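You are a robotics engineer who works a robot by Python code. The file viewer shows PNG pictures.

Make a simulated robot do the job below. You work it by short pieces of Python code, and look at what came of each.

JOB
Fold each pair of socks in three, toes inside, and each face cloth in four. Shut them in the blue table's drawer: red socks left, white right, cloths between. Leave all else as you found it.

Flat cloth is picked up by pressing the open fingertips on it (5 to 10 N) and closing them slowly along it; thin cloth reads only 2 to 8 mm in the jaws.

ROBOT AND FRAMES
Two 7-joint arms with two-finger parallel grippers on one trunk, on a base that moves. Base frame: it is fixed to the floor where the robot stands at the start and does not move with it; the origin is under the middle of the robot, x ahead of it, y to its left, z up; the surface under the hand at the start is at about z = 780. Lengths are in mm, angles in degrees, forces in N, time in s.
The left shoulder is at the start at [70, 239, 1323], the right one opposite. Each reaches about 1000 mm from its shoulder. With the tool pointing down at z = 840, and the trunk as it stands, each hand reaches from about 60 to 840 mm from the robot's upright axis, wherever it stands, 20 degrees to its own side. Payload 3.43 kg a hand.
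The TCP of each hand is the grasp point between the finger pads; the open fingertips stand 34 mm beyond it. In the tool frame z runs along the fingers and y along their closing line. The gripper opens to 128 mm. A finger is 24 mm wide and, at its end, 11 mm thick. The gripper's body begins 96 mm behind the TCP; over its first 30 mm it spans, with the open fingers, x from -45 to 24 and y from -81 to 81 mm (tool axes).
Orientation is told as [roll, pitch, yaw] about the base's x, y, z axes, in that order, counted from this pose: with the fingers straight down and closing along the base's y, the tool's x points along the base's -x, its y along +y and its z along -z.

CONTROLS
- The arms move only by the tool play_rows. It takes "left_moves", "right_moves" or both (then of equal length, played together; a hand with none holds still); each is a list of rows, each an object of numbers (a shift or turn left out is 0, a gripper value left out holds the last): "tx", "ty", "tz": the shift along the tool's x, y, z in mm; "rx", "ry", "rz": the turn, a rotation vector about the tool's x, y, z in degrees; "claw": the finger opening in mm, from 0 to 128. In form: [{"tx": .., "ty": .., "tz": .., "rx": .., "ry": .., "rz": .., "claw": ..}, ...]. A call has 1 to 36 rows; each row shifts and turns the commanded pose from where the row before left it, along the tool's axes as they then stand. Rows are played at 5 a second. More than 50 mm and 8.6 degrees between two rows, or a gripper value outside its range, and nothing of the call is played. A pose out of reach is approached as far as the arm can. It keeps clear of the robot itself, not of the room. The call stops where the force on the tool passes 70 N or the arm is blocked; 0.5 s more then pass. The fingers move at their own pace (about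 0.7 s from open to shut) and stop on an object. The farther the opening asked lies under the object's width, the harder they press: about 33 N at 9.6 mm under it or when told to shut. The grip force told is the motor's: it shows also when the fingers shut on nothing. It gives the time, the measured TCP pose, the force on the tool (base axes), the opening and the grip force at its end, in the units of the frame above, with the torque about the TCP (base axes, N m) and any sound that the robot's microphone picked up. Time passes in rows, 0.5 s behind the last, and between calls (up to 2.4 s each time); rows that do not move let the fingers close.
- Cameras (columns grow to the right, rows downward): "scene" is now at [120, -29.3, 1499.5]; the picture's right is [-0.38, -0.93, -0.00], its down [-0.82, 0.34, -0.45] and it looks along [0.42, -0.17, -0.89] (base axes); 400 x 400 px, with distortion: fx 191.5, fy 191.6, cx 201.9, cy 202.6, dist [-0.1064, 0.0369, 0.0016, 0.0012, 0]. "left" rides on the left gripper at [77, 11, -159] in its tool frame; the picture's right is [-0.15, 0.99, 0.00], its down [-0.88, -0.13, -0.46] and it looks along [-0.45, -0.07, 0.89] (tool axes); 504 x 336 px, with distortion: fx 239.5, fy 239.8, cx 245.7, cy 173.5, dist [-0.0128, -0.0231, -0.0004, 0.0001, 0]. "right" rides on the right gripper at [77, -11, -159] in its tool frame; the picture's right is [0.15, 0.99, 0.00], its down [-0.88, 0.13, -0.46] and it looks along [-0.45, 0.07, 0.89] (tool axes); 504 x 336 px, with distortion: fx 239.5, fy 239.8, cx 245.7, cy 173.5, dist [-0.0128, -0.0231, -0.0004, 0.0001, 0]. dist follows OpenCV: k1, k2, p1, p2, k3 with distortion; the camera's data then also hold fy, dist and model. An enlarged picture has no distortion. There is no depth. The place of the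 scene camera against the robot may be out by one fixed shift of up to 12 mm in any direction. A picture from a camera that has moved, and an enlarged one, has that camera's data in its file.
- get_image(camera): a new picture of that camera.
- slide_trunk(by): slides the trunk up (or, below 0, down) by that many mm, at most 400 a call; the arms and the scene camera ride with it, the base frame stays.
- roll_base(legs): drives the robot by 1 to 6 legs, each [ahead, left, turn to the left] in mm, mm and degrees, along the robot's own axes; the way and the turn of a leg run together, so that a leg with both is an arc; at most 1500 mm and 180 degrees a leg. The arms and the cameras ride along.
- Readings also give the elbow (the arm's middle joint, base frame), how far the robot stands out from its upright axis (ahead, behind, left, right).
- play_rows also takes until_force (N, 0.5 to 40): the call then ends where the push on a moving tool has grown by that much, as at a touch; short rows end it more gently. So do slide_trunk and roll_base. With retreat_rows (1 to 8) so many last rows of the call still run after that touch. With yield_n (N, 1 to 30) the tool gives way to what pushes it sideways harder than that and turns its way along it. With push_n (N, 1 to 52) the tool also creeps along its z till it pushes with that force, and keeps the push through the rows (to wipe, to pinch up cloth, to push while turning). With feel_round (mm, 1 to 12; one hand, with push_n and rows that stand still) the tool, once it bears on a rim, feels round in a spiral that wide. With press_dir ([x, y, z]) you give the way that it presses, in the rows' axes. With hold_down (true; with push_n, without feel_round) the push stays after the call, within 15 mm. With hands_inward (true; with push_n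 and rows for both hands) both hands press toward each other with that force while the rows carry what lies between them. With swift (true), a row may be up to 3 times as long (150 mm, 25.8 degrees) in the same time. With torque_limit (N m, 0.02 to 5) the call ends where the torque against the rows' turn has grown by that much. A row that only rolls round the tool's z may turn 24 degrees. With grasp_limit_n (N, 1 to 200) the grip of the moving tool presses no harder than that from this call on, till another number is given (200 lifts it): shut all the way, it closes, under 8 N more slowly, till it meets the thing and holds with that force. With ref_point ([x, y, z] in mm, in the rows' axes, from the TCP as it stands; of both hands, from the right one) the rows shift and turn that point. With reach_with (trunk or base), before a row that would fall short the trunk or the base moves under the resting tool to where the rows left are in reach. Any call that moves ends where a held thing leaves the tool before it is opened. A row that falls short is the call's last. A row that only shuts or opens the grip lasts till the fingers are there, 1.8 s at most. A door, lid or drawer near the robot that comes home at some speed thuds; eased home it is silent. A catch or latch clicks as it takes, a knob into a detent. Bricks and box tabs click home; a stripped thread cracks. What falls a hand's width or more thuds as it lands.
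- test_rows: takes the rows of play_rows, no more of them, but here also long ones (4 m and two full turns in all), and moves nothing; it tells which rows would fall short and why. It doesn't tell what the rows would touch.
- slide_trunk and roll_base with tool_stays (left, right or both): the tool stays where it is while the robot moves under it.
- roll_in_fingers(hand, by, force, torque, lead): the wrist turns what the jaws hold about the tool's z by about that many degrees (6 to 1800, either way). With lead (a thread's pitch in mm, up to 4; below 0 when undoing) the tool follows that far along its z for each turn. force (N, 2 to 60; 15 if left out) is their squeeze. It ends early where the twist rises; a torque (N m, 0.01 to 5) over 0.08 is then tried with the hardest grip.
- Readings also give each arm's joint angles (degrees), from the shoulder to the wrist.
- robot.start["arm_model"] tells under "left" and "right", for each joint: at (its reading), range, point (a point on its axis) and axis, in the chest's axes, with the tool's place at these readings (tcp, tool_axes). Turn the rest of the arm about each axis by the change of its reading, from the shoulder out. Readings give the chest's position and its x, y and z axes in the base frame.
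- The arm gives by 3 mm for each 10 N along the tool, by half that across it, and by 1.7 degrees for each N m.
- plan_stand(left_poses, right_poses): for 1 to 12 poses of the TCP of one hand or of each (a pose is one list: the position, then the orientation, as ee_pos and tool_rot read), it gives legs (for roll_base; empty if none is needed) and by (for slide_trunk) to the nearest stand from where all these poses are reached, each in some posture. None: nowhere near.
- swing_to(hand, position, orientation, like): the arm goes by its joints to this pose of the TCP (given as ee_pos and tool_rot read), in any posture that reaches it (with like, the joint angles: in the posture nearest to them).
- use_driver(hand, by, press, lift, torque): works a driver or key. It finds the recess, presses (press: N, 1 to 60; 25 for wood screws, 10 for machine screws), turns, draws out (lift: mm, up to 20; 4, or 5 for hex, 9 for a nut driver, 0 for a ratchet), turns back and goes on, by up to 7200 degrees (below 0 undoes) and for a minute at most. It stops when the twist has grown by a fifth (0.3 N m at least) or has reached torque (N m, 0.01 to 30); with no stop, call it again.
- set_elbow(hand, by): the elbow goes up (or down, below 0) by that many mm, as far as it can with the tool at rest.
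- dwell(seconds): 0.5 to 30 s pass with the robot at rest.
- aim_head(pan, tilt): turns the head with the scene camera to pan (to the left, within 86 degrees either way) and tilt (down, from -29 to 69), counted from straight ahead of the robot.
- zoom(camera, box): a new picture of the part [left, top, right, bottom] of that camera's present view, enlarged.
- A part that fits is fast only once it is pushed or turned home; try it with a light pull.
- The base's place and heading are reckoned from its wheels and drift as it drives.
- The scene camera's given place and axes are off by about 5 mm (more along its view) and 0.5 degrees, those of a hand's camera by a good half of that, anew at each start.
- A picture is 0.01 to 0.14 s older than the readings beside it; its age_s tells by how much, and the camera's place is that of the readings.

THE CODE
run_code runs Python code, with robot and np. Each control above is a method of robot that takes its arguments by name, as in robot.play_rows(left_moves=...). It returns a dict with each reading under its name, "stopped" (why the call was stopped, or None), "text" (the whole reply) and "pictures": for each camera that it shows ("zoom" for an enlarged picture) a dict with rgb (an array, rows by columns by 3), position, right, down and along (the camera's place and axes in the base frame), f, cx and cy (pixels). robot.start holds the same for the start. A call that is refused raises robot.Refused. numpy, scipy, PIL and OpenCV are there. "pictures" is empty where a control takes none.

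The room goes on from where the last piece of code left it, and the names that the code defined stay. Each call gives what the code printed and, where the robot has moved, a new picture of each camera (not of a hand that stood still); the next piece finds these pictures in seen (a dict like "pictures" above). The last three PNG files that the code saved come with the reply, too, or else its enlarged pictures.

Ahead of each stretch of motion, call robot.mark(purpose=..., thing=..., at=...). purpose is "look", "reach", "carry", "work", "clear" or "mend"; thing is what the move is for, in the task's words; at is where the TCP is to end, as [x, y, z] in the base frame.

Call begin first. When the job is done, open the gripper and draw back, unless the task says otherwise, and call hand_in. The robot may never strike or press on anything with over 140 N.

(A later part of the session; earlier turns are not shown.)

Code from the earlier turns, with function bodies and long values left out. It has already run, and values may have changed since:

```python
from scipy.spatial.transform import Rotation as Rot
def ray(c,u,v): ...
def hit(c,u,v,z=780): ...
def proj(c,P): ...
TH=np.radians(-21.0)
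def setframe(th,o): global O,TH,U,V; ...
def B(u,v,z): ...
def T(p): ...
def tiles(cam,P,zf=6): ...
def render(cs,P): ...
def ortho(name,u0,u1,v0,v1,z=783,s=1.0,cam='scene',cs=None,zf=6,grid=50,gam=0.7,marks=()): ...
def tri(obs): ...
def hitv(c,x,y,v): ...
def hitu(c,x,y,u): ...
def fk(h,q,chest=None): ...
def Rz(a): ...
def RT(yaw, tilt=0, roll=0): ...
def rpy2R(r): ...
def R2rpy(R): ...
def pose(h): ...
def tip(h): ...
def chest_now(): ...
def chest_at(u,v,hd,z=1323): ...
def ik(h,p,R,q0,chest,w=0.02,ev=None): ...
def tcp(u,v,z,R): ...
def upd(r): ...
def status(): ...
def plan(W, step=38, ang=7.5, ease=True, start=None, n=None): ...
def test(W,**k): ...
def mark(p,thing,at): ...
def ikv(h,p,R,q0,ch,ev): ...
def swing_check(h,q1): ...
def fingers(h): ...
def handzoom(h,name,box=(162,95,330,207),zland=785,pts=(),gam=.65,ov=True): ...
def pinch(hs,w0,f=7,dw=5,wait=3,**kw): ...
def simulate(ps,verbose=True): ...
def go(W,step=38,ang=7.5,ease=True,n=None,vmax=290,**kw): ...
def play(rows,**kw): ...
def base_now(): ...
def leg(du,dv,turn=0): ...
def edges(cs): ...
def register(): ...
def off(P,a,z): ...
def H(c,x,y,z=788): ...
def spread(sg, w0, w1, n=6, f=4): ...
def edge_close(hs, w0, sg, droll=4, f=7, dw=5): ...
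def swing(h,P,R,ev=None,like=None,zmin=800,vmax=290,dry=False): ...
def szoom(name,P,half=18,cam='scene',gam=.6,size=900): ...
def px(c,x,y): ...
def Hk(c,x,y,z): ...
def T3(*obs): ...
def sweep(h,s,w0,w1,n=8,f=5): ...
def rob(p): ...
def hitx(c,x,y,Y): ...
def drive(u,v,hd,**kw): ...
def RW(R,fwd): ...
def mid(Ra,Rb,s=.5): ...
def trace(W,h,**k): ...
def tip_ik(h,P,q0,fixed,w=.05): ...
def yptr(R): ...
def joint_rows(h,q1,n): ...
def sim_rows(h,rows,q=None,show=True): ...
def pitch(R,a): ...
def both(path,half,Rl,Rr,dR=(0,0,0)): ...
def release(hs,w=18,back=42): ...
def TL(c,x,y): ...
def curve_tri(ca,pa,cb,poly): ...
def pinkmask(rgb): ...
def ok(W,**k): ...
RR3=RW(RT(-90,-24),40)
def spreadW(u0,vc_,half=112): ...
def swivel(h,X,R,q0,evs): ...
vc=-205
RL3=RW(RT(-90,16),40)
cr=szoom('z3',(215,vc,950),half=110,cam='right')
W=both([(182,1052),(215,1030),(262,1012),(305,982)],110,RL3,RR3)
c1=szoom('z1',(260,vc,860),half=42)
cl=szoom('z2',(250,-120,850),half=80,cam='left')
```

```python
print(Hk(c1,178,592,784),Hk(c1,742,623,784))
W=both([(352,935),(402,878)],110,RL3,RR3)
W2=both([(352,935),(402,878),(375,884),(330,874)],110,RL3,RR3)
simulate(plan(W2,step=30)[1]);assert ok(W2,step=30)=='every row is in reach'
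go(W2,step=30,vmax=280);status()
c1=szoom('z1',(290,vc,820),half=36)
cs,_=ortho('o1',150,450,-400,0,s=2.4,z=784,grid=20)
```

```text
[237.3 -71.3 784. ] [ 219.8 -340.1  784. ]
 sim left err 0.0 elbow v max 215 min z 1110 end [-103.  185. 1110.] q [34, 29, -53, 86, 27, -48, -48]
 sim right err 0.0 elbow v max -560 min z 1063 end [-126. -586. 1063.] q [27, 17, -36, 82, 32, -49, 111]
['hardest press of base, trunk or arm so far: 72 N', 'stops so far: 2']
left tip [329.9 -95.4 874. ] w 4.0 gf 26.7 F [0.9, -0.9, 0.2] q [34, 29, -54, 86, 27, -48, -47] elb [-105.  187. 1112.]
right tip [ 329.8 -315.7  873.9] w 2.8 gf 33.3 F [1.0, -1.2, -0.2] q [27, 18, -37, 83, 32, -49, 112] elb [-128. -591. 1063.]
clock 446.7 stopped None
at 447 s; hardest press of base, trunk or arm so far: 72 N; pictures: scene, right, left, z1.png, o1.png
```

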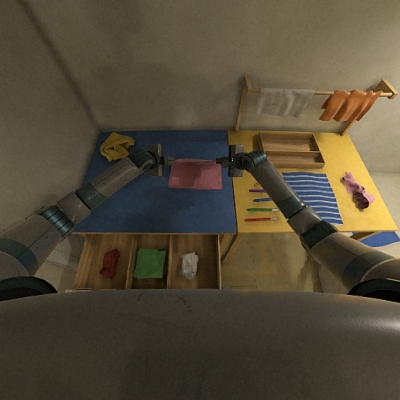

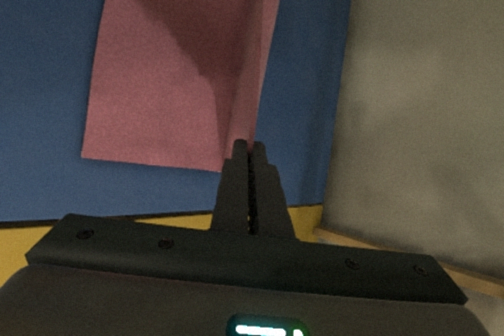

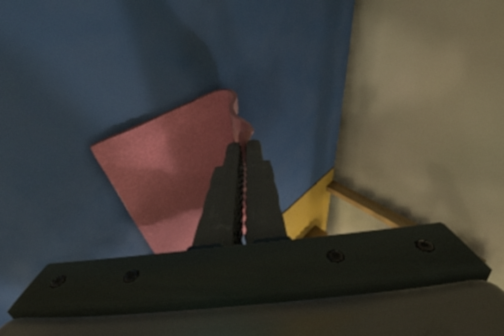

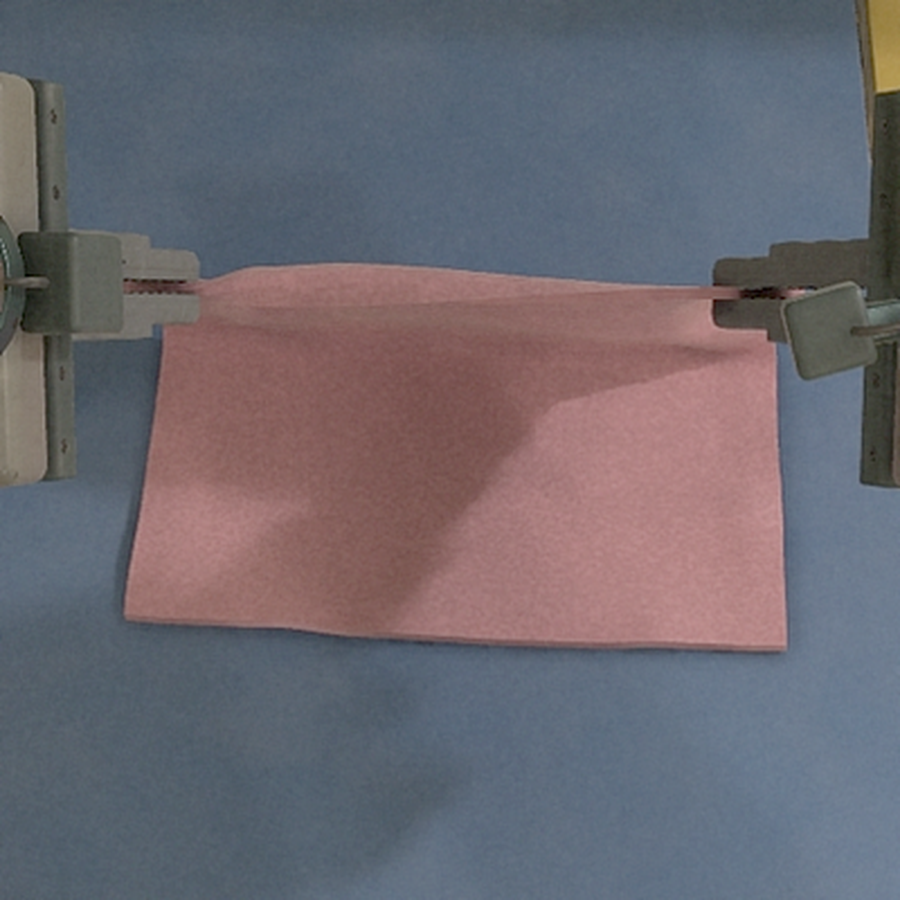

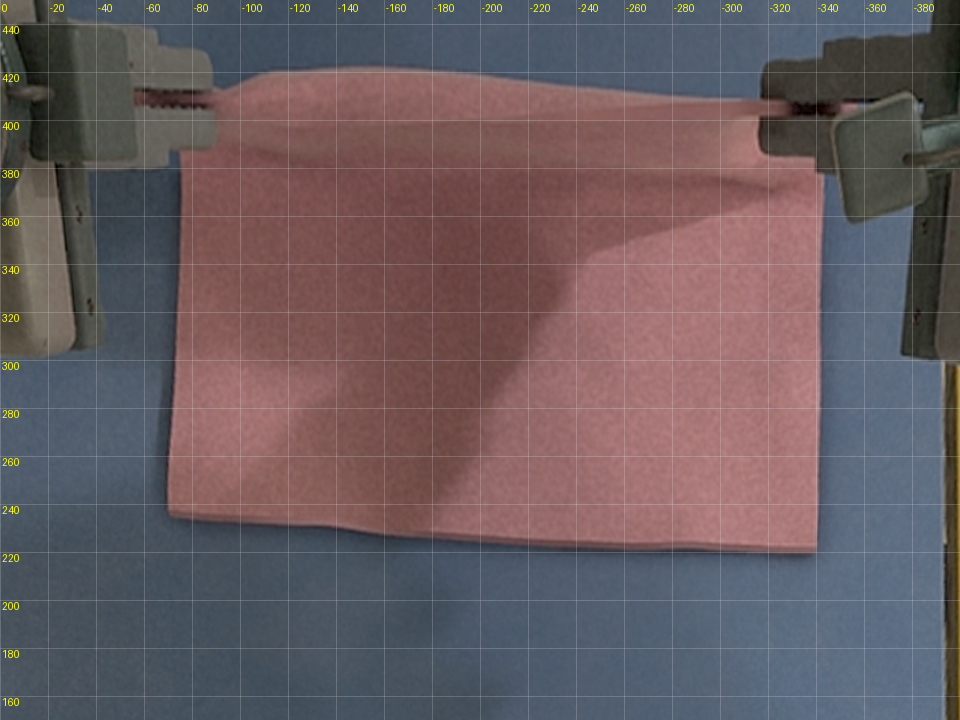

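```python
RL4=RW(RT(-92,16),42);RR4=RW(RT(-92,-24),42)
W={'left':[((302,-96,850),RL3),((281,-96,820),RL4),((274,-96,803),RL4)],'right':[((290,-316,850),RR3),((262,-316,820),RR4),((252,-316,803),RR4)]}
simulate(plan(W,step=24)[1]);assert ok(W,step=24)=='every row is in reach'
def lowest(P,R):
    X=tcp(*P,R);pts=[X+R@np.array([x,y,z]) for x in (-45,24) for y in (-81,81) for z in (-96,-126)];return T(np.array(pts))[np.argmin([p[2] for p in pts])].round()
print(lowest((252,-316,803),RR4),lowest((274,-96,803),RL4))
mark('work','pink face cloth',(263,vc,803))
go(W,step=24,vmax=280);status()
c1=szoom('z1',(290,vc,800),half=36)
cs,_=ortho('o1',180,420,-400,-20,s=2.6,z=788,grid=20)
cl=szoom('z2',(280,-100,790),half=70,cam='left')
```

```text
sim left err 0.0 elbow v max 190 min z 1077 end [-153.  185. 1077.] q [25, 29, -54, 85, 17, -40, -45]
 sim right err 0.0 elbow v max -592 min z 1028 end [-207. -593. 1028.] q [15, 18, -36, 86, 24, -40, 114]
[ 122. -407.  821.] [136. -34. 838.]
['hardest press of base, trunk or arm so far: 72 N', 'stops so far: 2']
left tip [273.8 -96.2 802.9] w 4.0 gf 26.8 F [-0.5, -1.7, 0.6] q [25, 29, -54, 86, 17, -40, -44] elb [-156.  186. 1080.]
right tip [ 251.8 -315.6  803.6] w 2.8 gf 33.0 F [1.2, -0.5, -0.4] q [15, 18, -36, 86, 24, -40, 114] elb [-207. -595. 1029.]
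clock 448.6 stopped None
at 449 s; hardest press of base, trunk or arm so far: 72 N; pictures: scene, right, left, z1.png, o1.png, z2.png
```

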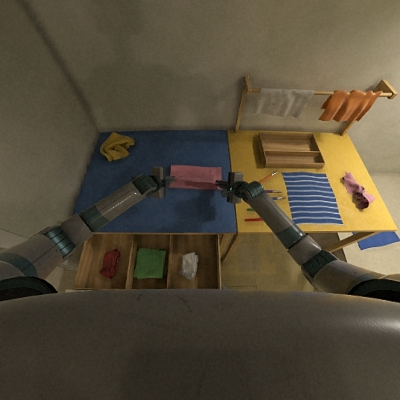

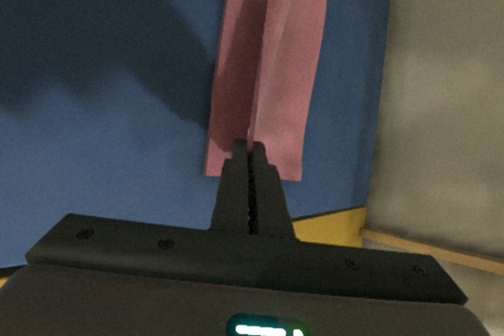

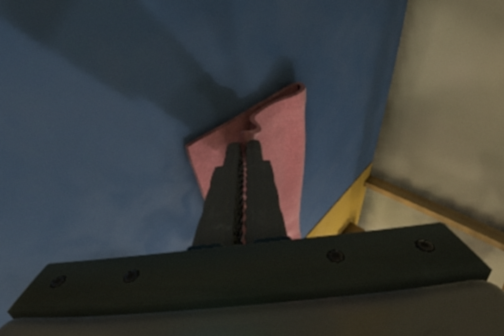

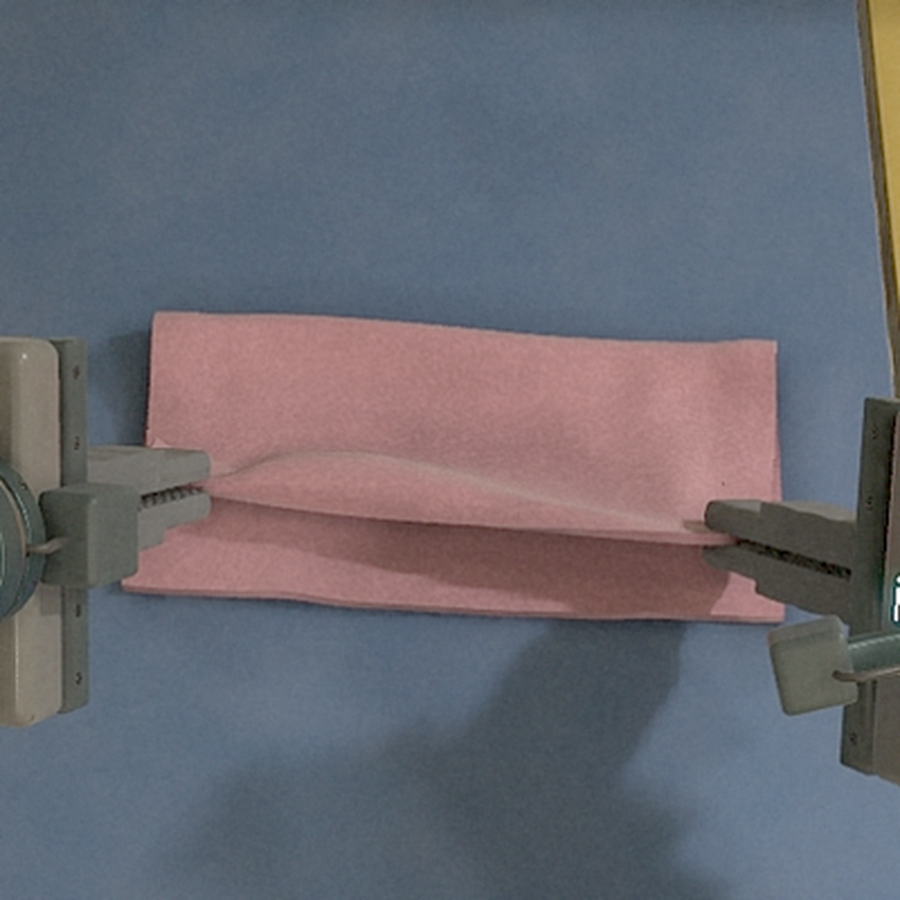

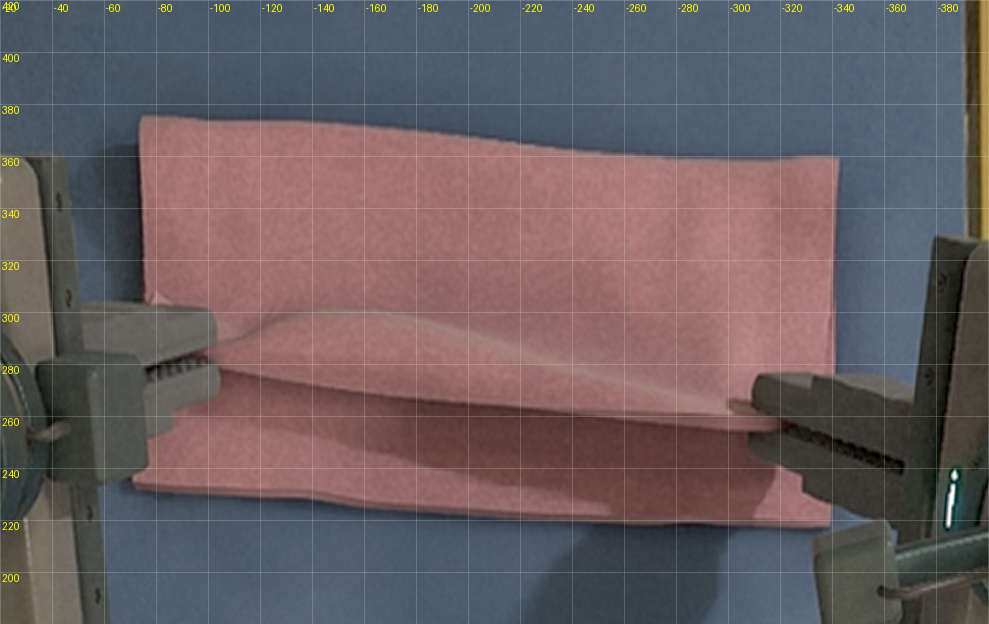

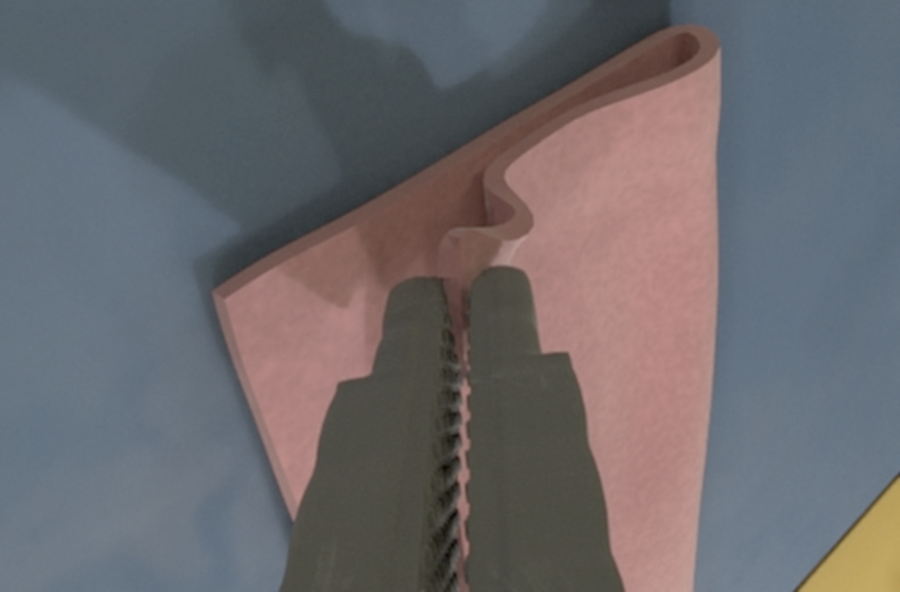

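```python
mark('clear','pink face cloth',(225,vc,840))
release({'left':1,'right':1},w=18,back=50);status()
c1=szoom('z1',(290,vc,800),half=36)
cs,_=ortho('o1',180,420,-400,-20,s=2.6,z=788,grid=20)
cl=szoom('z2',(280,-100,790),half=70,cam='left')
```

```text
['hardest press of base, trunk or arm so far: 72 N', 'stops so far: 2']
left tip [247.3 -82.  844.6] w 17.8 gf 0.0 F [1.4, 0.6, -0.5] q [23, 34, -52, 97, 17, -46, -42] elb [-174.  219. 1090.]
right tip [ 226.  -336.5  841.9] w 17.8 gf 0.1 F [-0.4, -2.8, -0.5] q [12, 22, -34, 97, 23, -46, 118] elb [-231. -626. 1032.]
clock 451.0 stopped None
at 451 s; hardest press of base, trunk or arm so far: 72 N; pictures: scene, right, left, z1.png, o1.png, z2.png
```

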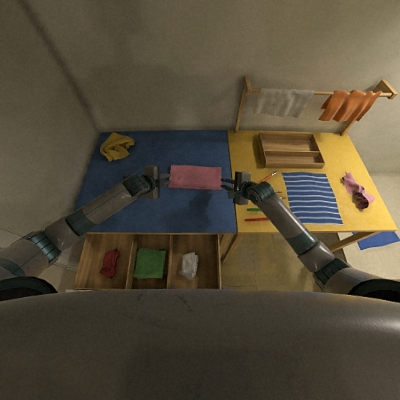

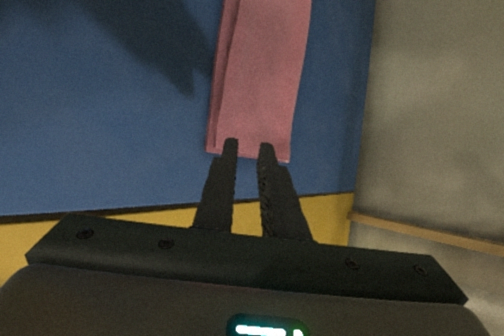

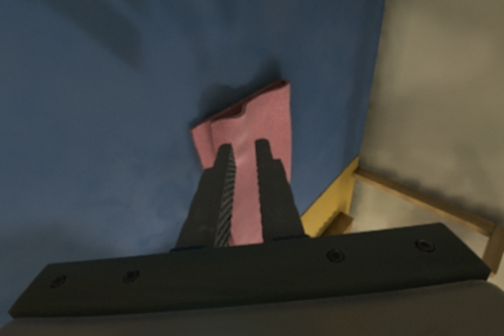

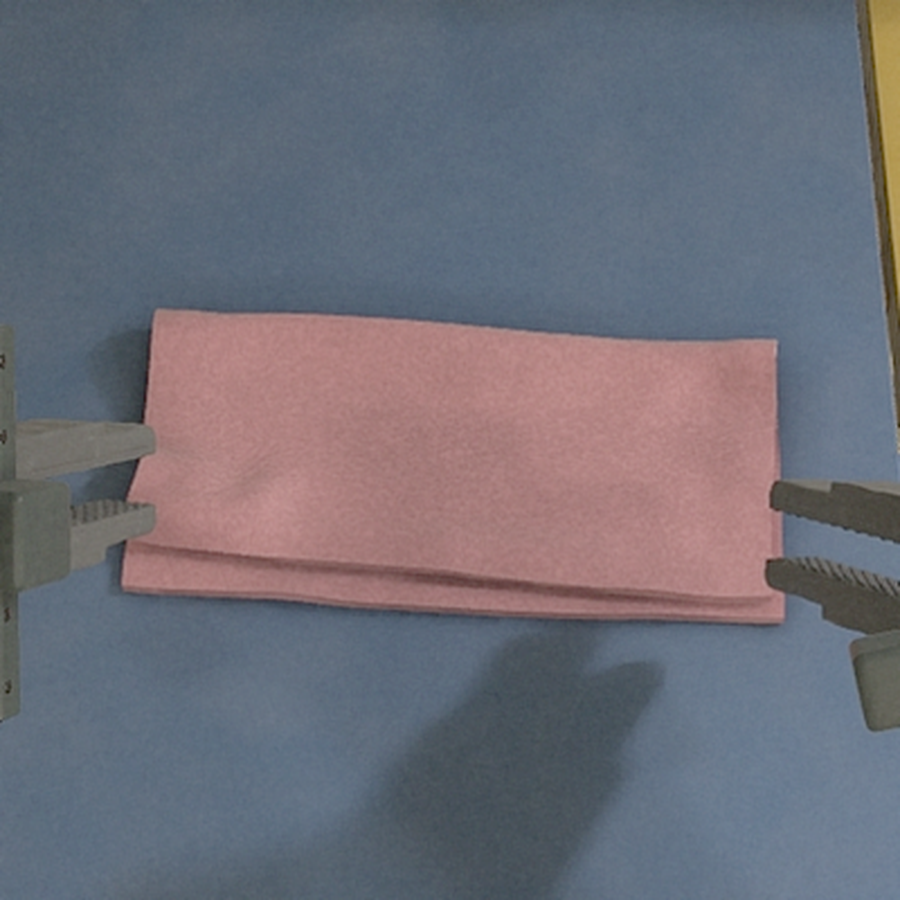

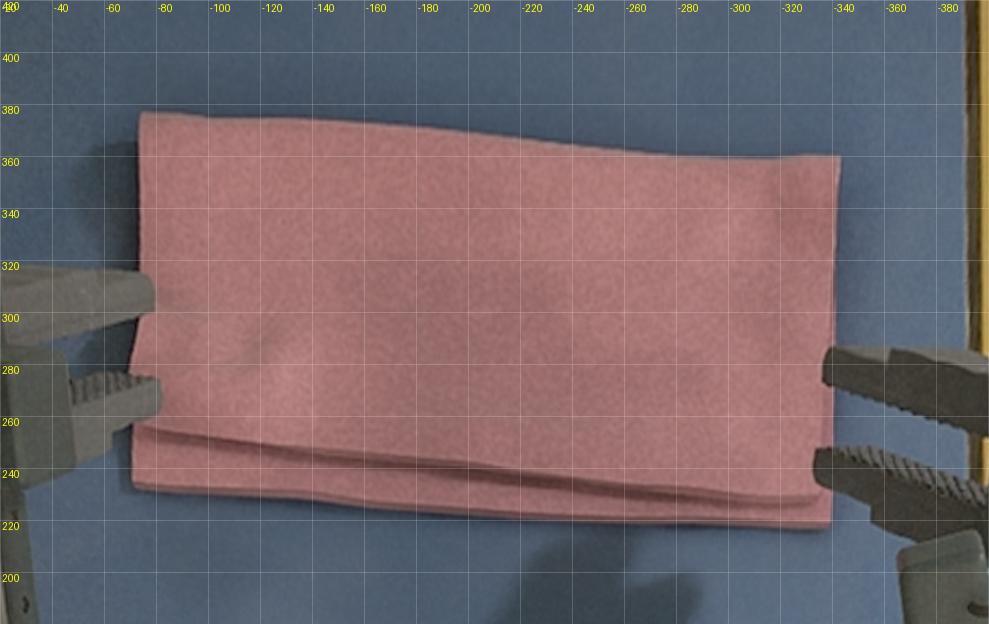

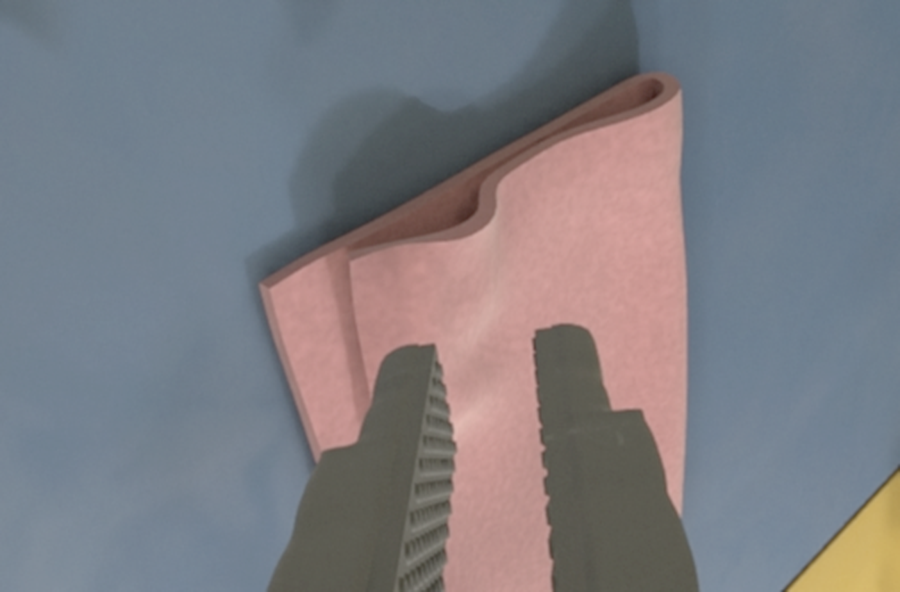

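```python
RP=RT(-2,28,-8);Rl0=pose('left')[1];Rr0=pose('right')[1]
RWAIT=RT(-45,15,22)
W={'left':[((268,-76,848),mid(Rl0,RP,.6),32),((295,-76,822),RP,42)],'right':[((150,-450,885),mid(Rr0,RWAIT,.5),30),((90,-520,900),RWAIT,44)]}
trace(W,'left');simulate(plan(W)[1]);print(ok(W))
```

```text
1 [ 23  33 -51  97  17 -48 -40] 0.0 [-175.  213. 1084.]
2 [ 22  31 -48  97  17 -50 -35] 0.0 [-178.  203. 1077.]
3 [ 21  30 -45  97  17 -53 -30] 0.0 [-181.  193. 1070.]
4 [ 20  28 -43  96  17 -55 -25] 0.0 [-182.  182. 1063.]
5 [ 20  26 -40  96  17 -58 -21] 0.0 [-182.  170. 1057.]
6 [ 19  24 -38  95  17 -60 -16] 0.0 [-182.  158. 1052.]
7 [ 19  22 -35  94  17 -62 -12] 0.0 [-180.  145. 1048.]
8 [ 19  20 -33  93  17 -65  -8] 0.0 [-178.  132. 1044.]
9 [ 19  18 -30  92  16 -67  -3] 0.0 [-175.  119. 1041.]
10 [ 20  16 -28  90  16 -68   1] 0.0 [-171.  105. 1039.]
11 [ 20  14 -25  88  16 -69   5] 0.0 [-166.   91. 1037.]
12 [ 21  12 -23  85  16 -69   9] 0.0 [-160.   78. 1037.]
13 [ 21  10 -21  83  16 -70  13] 0.0 [-155.   67. 1038.]
14 [ 22  10 -20  81  16 -70  14] 0.0 [-153.   62. 1038.]
 sim left err 0.0 elbow v max 213 min z 1037 end [-153.   62. 1038.] q [22, 10, -20, 81, 16, -70, 14]
 sim right err 0.0 elbow v max -635 min z 1038 end [-248. -801. 1155.] q [14, 52, -44, 124, 28, -72, 98]
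every row is in reach
at 451 s; hardest press of base, trunk or arm so far: 72 N; pictures: scene
```

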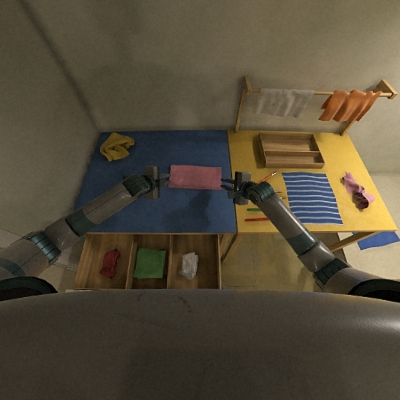

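```python
mark('reach','pink face cloth',(310,-78,790))
go(W);status()
c=handzoom('left','l',box=(130,60,382,228),zland=788)
```

```text
['hardest press of base, trunk or arm so far: 72 N', 'stops so far: 2']
left tip [295.5 -76.4 822. ] w 41.2 gf 0.0 F [0.5, 1.0, -0.4] q [22, 10, -19, 82, 16, -71, 13] elb [-154.   60. 1037.]
right tip [  90.3 -518.9  899.1] w 43.8 gf 0.1 F [0.0, -0.7, -0.2] q [14, 52, -44, 125, 27, -72, 98] elb [-249. -803. 1152.]
clock 455.2 stopped None
at 455 s; hardest press of base, trunk or arm so far: 72 N; pictures: scene, right, left, l.png
```

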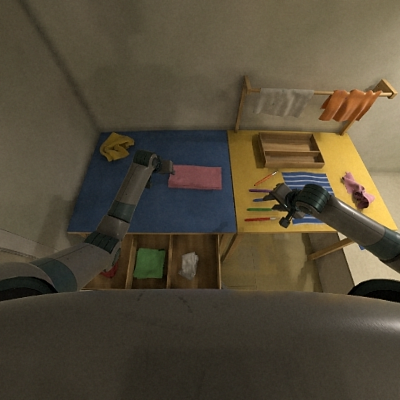

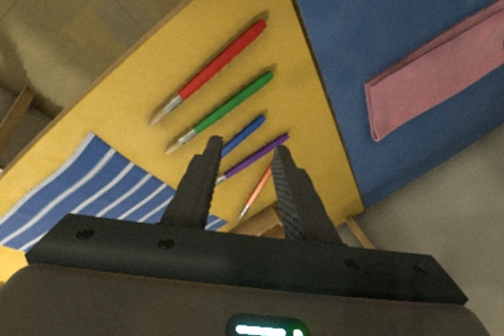

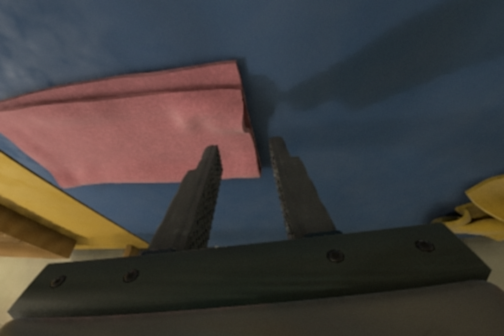

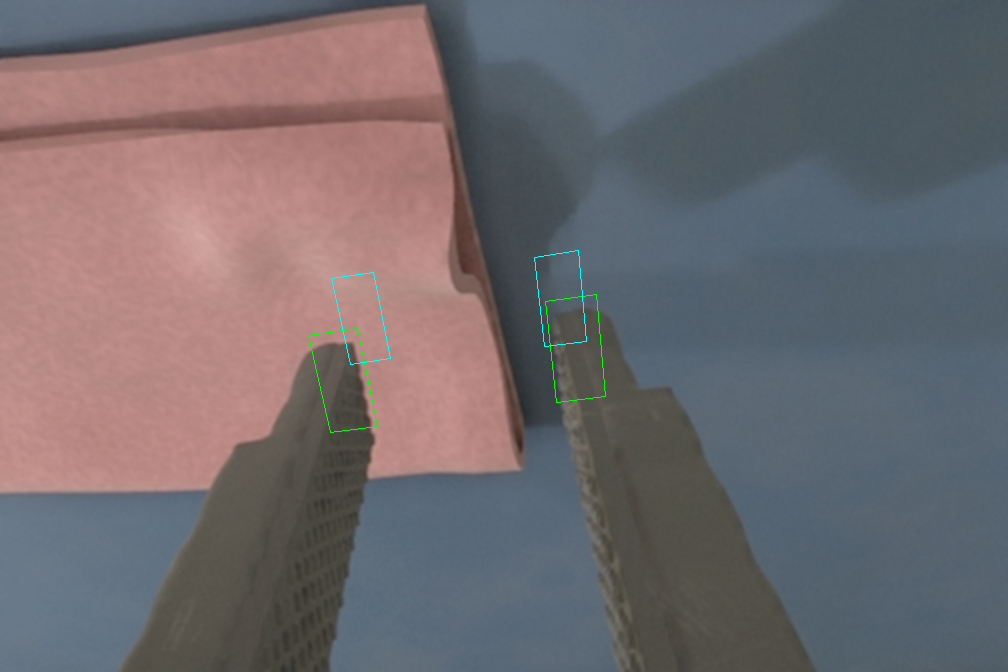

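```python
print(H(c,455,272,800),H(c,478,230,783),H(c,443,124,788),H(c,425,6,783),H(c,522,468,795))
go({'left':[((302,-78.5,791),RP,42)]},step=20);status()
play({'left':[{},{},{}]},push_n=7);status()
c0=handzoom('left','l0',box=(130,40,382,208),zland=0)
edge_close(['left'],42,{'left':1},droll=6,f=7);status()
cl=handzoom('left','l',box=(130,40,382,208),ov=False)
c1=szoom('z1',(300,-130,800),half=24)
```

```text
[288.2 -76.8 800. ] [291.8 -72.9 783. ] [257.5 -72.6 788. ] [234.5 -70.7 783. ] [378.3 -77.7 795. ]
['hardest press of base, trunk or arm so far: 72 N', 'stops so far: 2']
left tip [301.9 -78.2 791.6] w 41.2 gf 0.0 F [0.6, -0.2, 0.4] q [22, 9, -20, 76, 16, -64, 12] elb [-153.   54. 1037.]
right tip [  90.3 -518.7  899.2] w 43.8 gf 0.1 F [-0.2, -0.9, 0.1] q [14, 52, -44, 125, 27, -72, 98] elb [-248. -802. 1152.]
clock 456.3 stopped None
['hardest press of base, trunk or arm so far: 72 N', 'stops so far: 2']
left tip [303.6 -78.8 789.4] w 41.2 gf 0.1 F [-2.3, 2.6, 6.7] q [22, 8, -20, 75, 16, -64, 12] elb [-151.   51. 1038.]
right tip [  89.3 -518.9  899.5] w 43.8 gf 0.0 F [0.4, -0.6, 0.1] q [14, 52, -44, 125, 27, -72, 98] elb [-248. -802. 1152.]
clock 457.2 stopped None
['hardest press of base, trunk or arm so far: 72 N', 'stops so far: 2']
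left tip [304.3 -97.7 792.5] w 3.8 gf 33.0 F [1.2, 1.9, 7.8] q [22, 9, -19, 74, 23, -62, 8] elb [-149.   54. 1038.]
right tip [  90.1 -518.7  899.5] w 43.8 gf 0.1 F [0.1, -0.7, 0.3] q [14, 52, -44, 125, 27, -72, 98] elb [-248. -802. 1152.]
clock 459.9 stopped None
at 460 s; hardest press of base, trunk or arm so far: 72 N; pictures: scene, left, l0.png, l.png, z1.png
```

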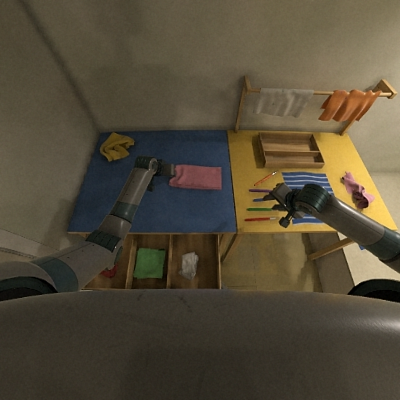

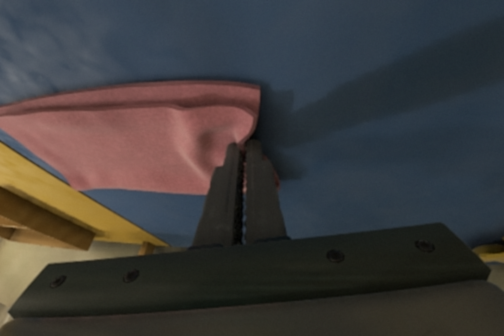

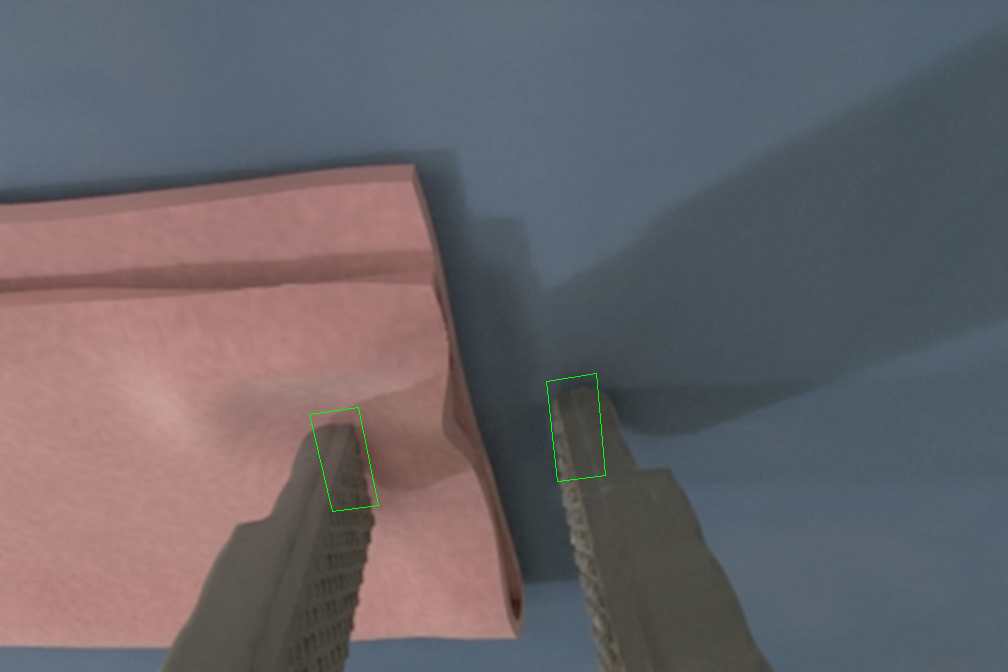

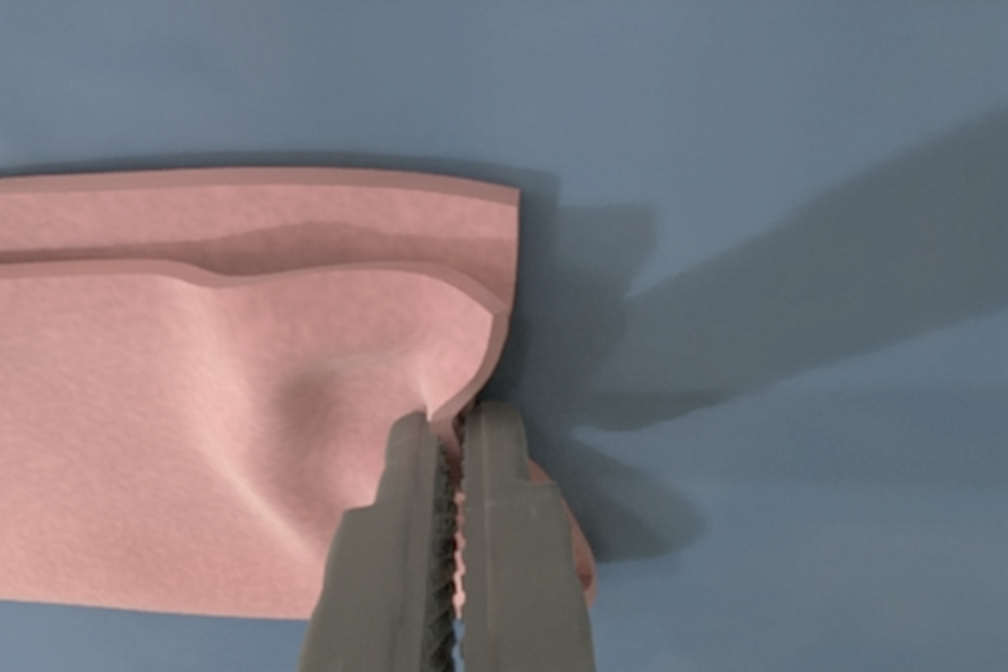

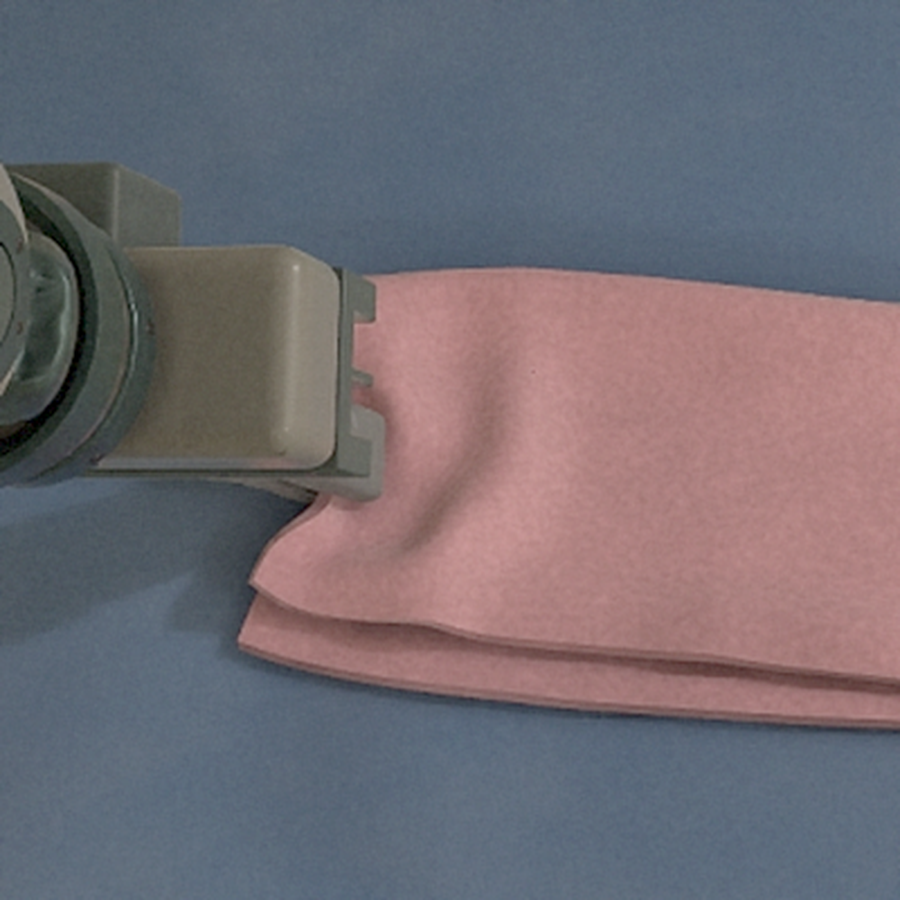

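```python
def RU(R,th):
    A=Rz(np.degrees(TH));return A@Rot.from_euler('x',th,degrees=True).as_matrix()@A.T@R
Rp=pose('left')[1]
arc=[((302,-125,835),RU(Rp,6)),((300,-165,868),RU(Rp,14)),((298,-210,879),RU(Rp,22)),((296,-255,866),RU(Rp,29)),((293,-295,836),RW(RU(Rp,35),3)),((292,-320,812),RW(RU(Rp,38),5))]
W={'left':arc};trace(W,'left',step=28);print(ok(W,step=28))
mark('work','pink face cloth',(292,-320,812))
go({'left':arc[:2]},step=28);status()
cl=handzoom('left','l',box=(100,0,400,200),ov=False)
cr=szoom('z2',(300,-170,820),half=50,cam='right')
c1=szoom('z1',(300,-190,820),half=28)
```

```text
1 [ 23   8 -20  76  20 -65  10] 0.0 [-146.   48. 1040.]
2 [ 23   7 -21  79  15 -70  13] 0.0 [-141.   37. 1041.]
3 [ 24   5 -24  82  10 -74  16] 0.0 [-134.   22. 1044.]
4 [ 26   2 -26  82   5 -79  18] 0.0 [-125.    3. 1048.]
5 [ 28   0 -30  81   0 -82  20] 0.0 [-115.  -19. 1054.]
6 [ 29  -4 -33  78  -5 -84  22] 0.0 [-106.  -45. 1063.]
7 [ 31  -7 -36  73 -10 -85  24] 0.0 [ -98.  -71. 1072.]
8 [ 33 -10 -39  66 -14 -84  27] 0.0 [ -92.  -97. 1083.]
9 [ 33 -13 -41  60 -18 -81  31] 0.0 [ -91. -120. 1091.]
10 [ 35 -17 -44  50 -22 -78  35] 0.0 [ -89. -146. 1104.]
11 [ 37 -20 -45  41 -24 -74  40] 0.0 [ -85. -169. 1118.]
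12 [ 38 -22 -46  35 -25 -72  42] 0.0 [ -82. -184. 1129.]
every row is in reach
['hardest press of base, trunk or arm so far: 72 N', 'stops so far: 2']
left tip [ 299.4 -164.8  863.7] w 3.6 gf 33.5 F [0.6, 0.5, -0.6] q [26, 2, -27, 83, 4, -80, 18] elb [-123.   -2. 1049.]
right tip [  90.4 -518.8  899.4] w 43.8 gf 0.1 F [-0.5, -0.9, -0.1] q [14, 52, -44, 125, 27, -73, 98] elb [-248. -802. 1152.]
clock 461.4 stopped None
at 462 s; hardest press of base, trunk or arm so far: 72 N; pictures: scene, left, l.png, z2.png, z1.png
```

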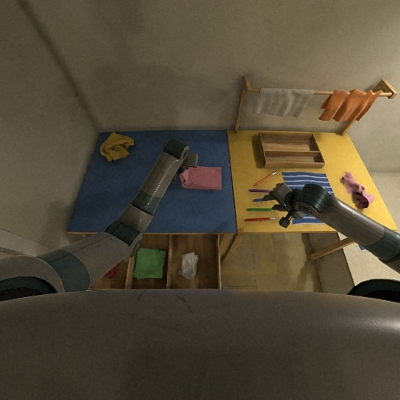

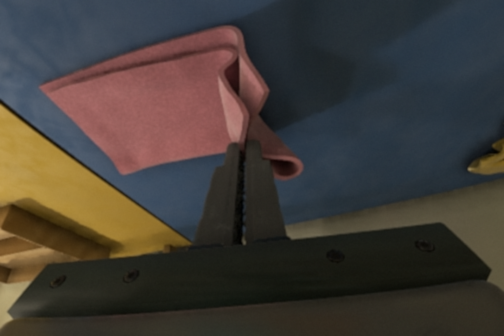

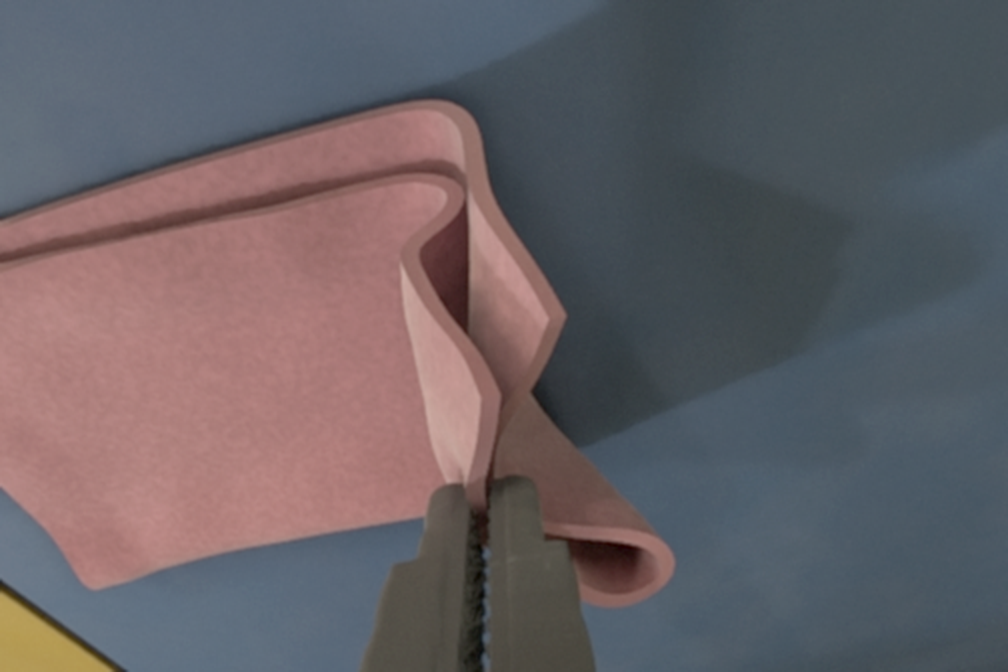

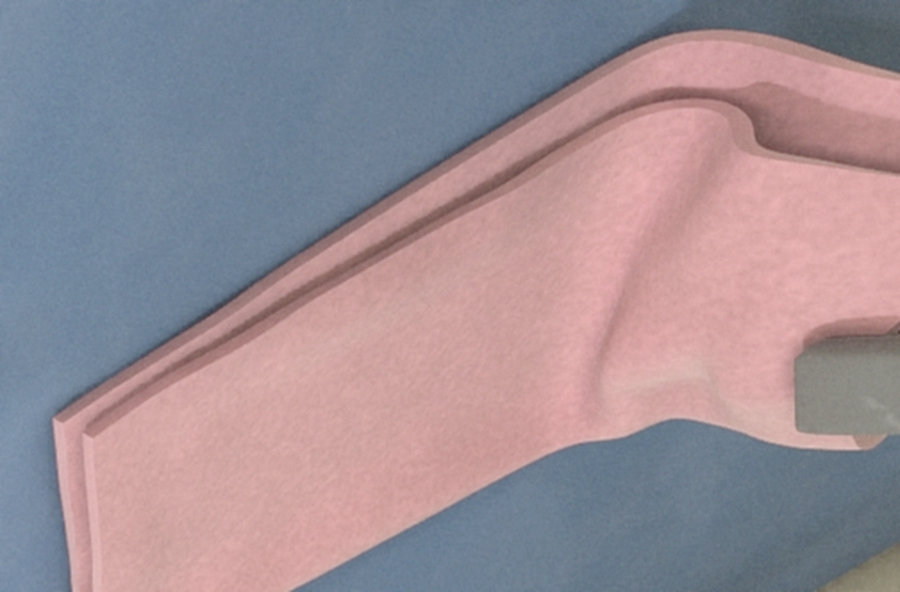

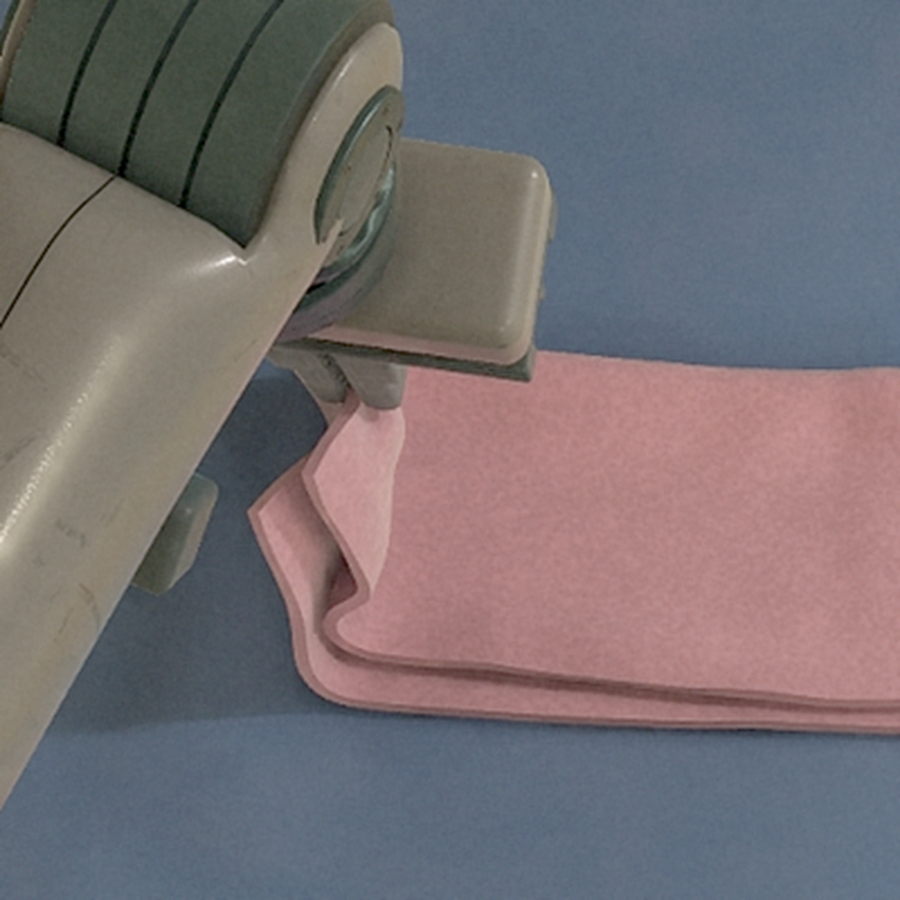

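```python
W={'left':arc[2:]};print(ok(W,step=28));assert ok(W,step=28)=='every row is in reach'
go(W,step=28);status()
cl=handzoom('left','l',box=(100,0,400,200),ov=False)
cs,_=ortho('o1',190,420,-390,-150,s=3.5,z=790,grid=20)
cr=szoom('z2',(300,-280,800),half=60,cam='right')
```

```text
every row is in reach
['hardest press of base, trunk or arm so far: 72 N', 'stops so far: 2']
left tip [ 292.6 -320.6  811.1] w 3.6 gf 33.7 F [0.1, 1.7, -1.2] q [45, -17, -74, 38, 1, -75, 54] elb [ -47. -153. 1146.]
right tip [  90.5 -518.6  899.4] w 43.8 gf 0.1 F [-0.6, -0.7, 0.1] q [14, 52, -45, 125, 27, -73, 98] elb [-249. -802. 1152.]
clock 464.8 stopped None
at 465 s; hardest press of base, trunk or arm so far: 72 N; pictures: scene, left, l.png, o1.png, z2.png
```

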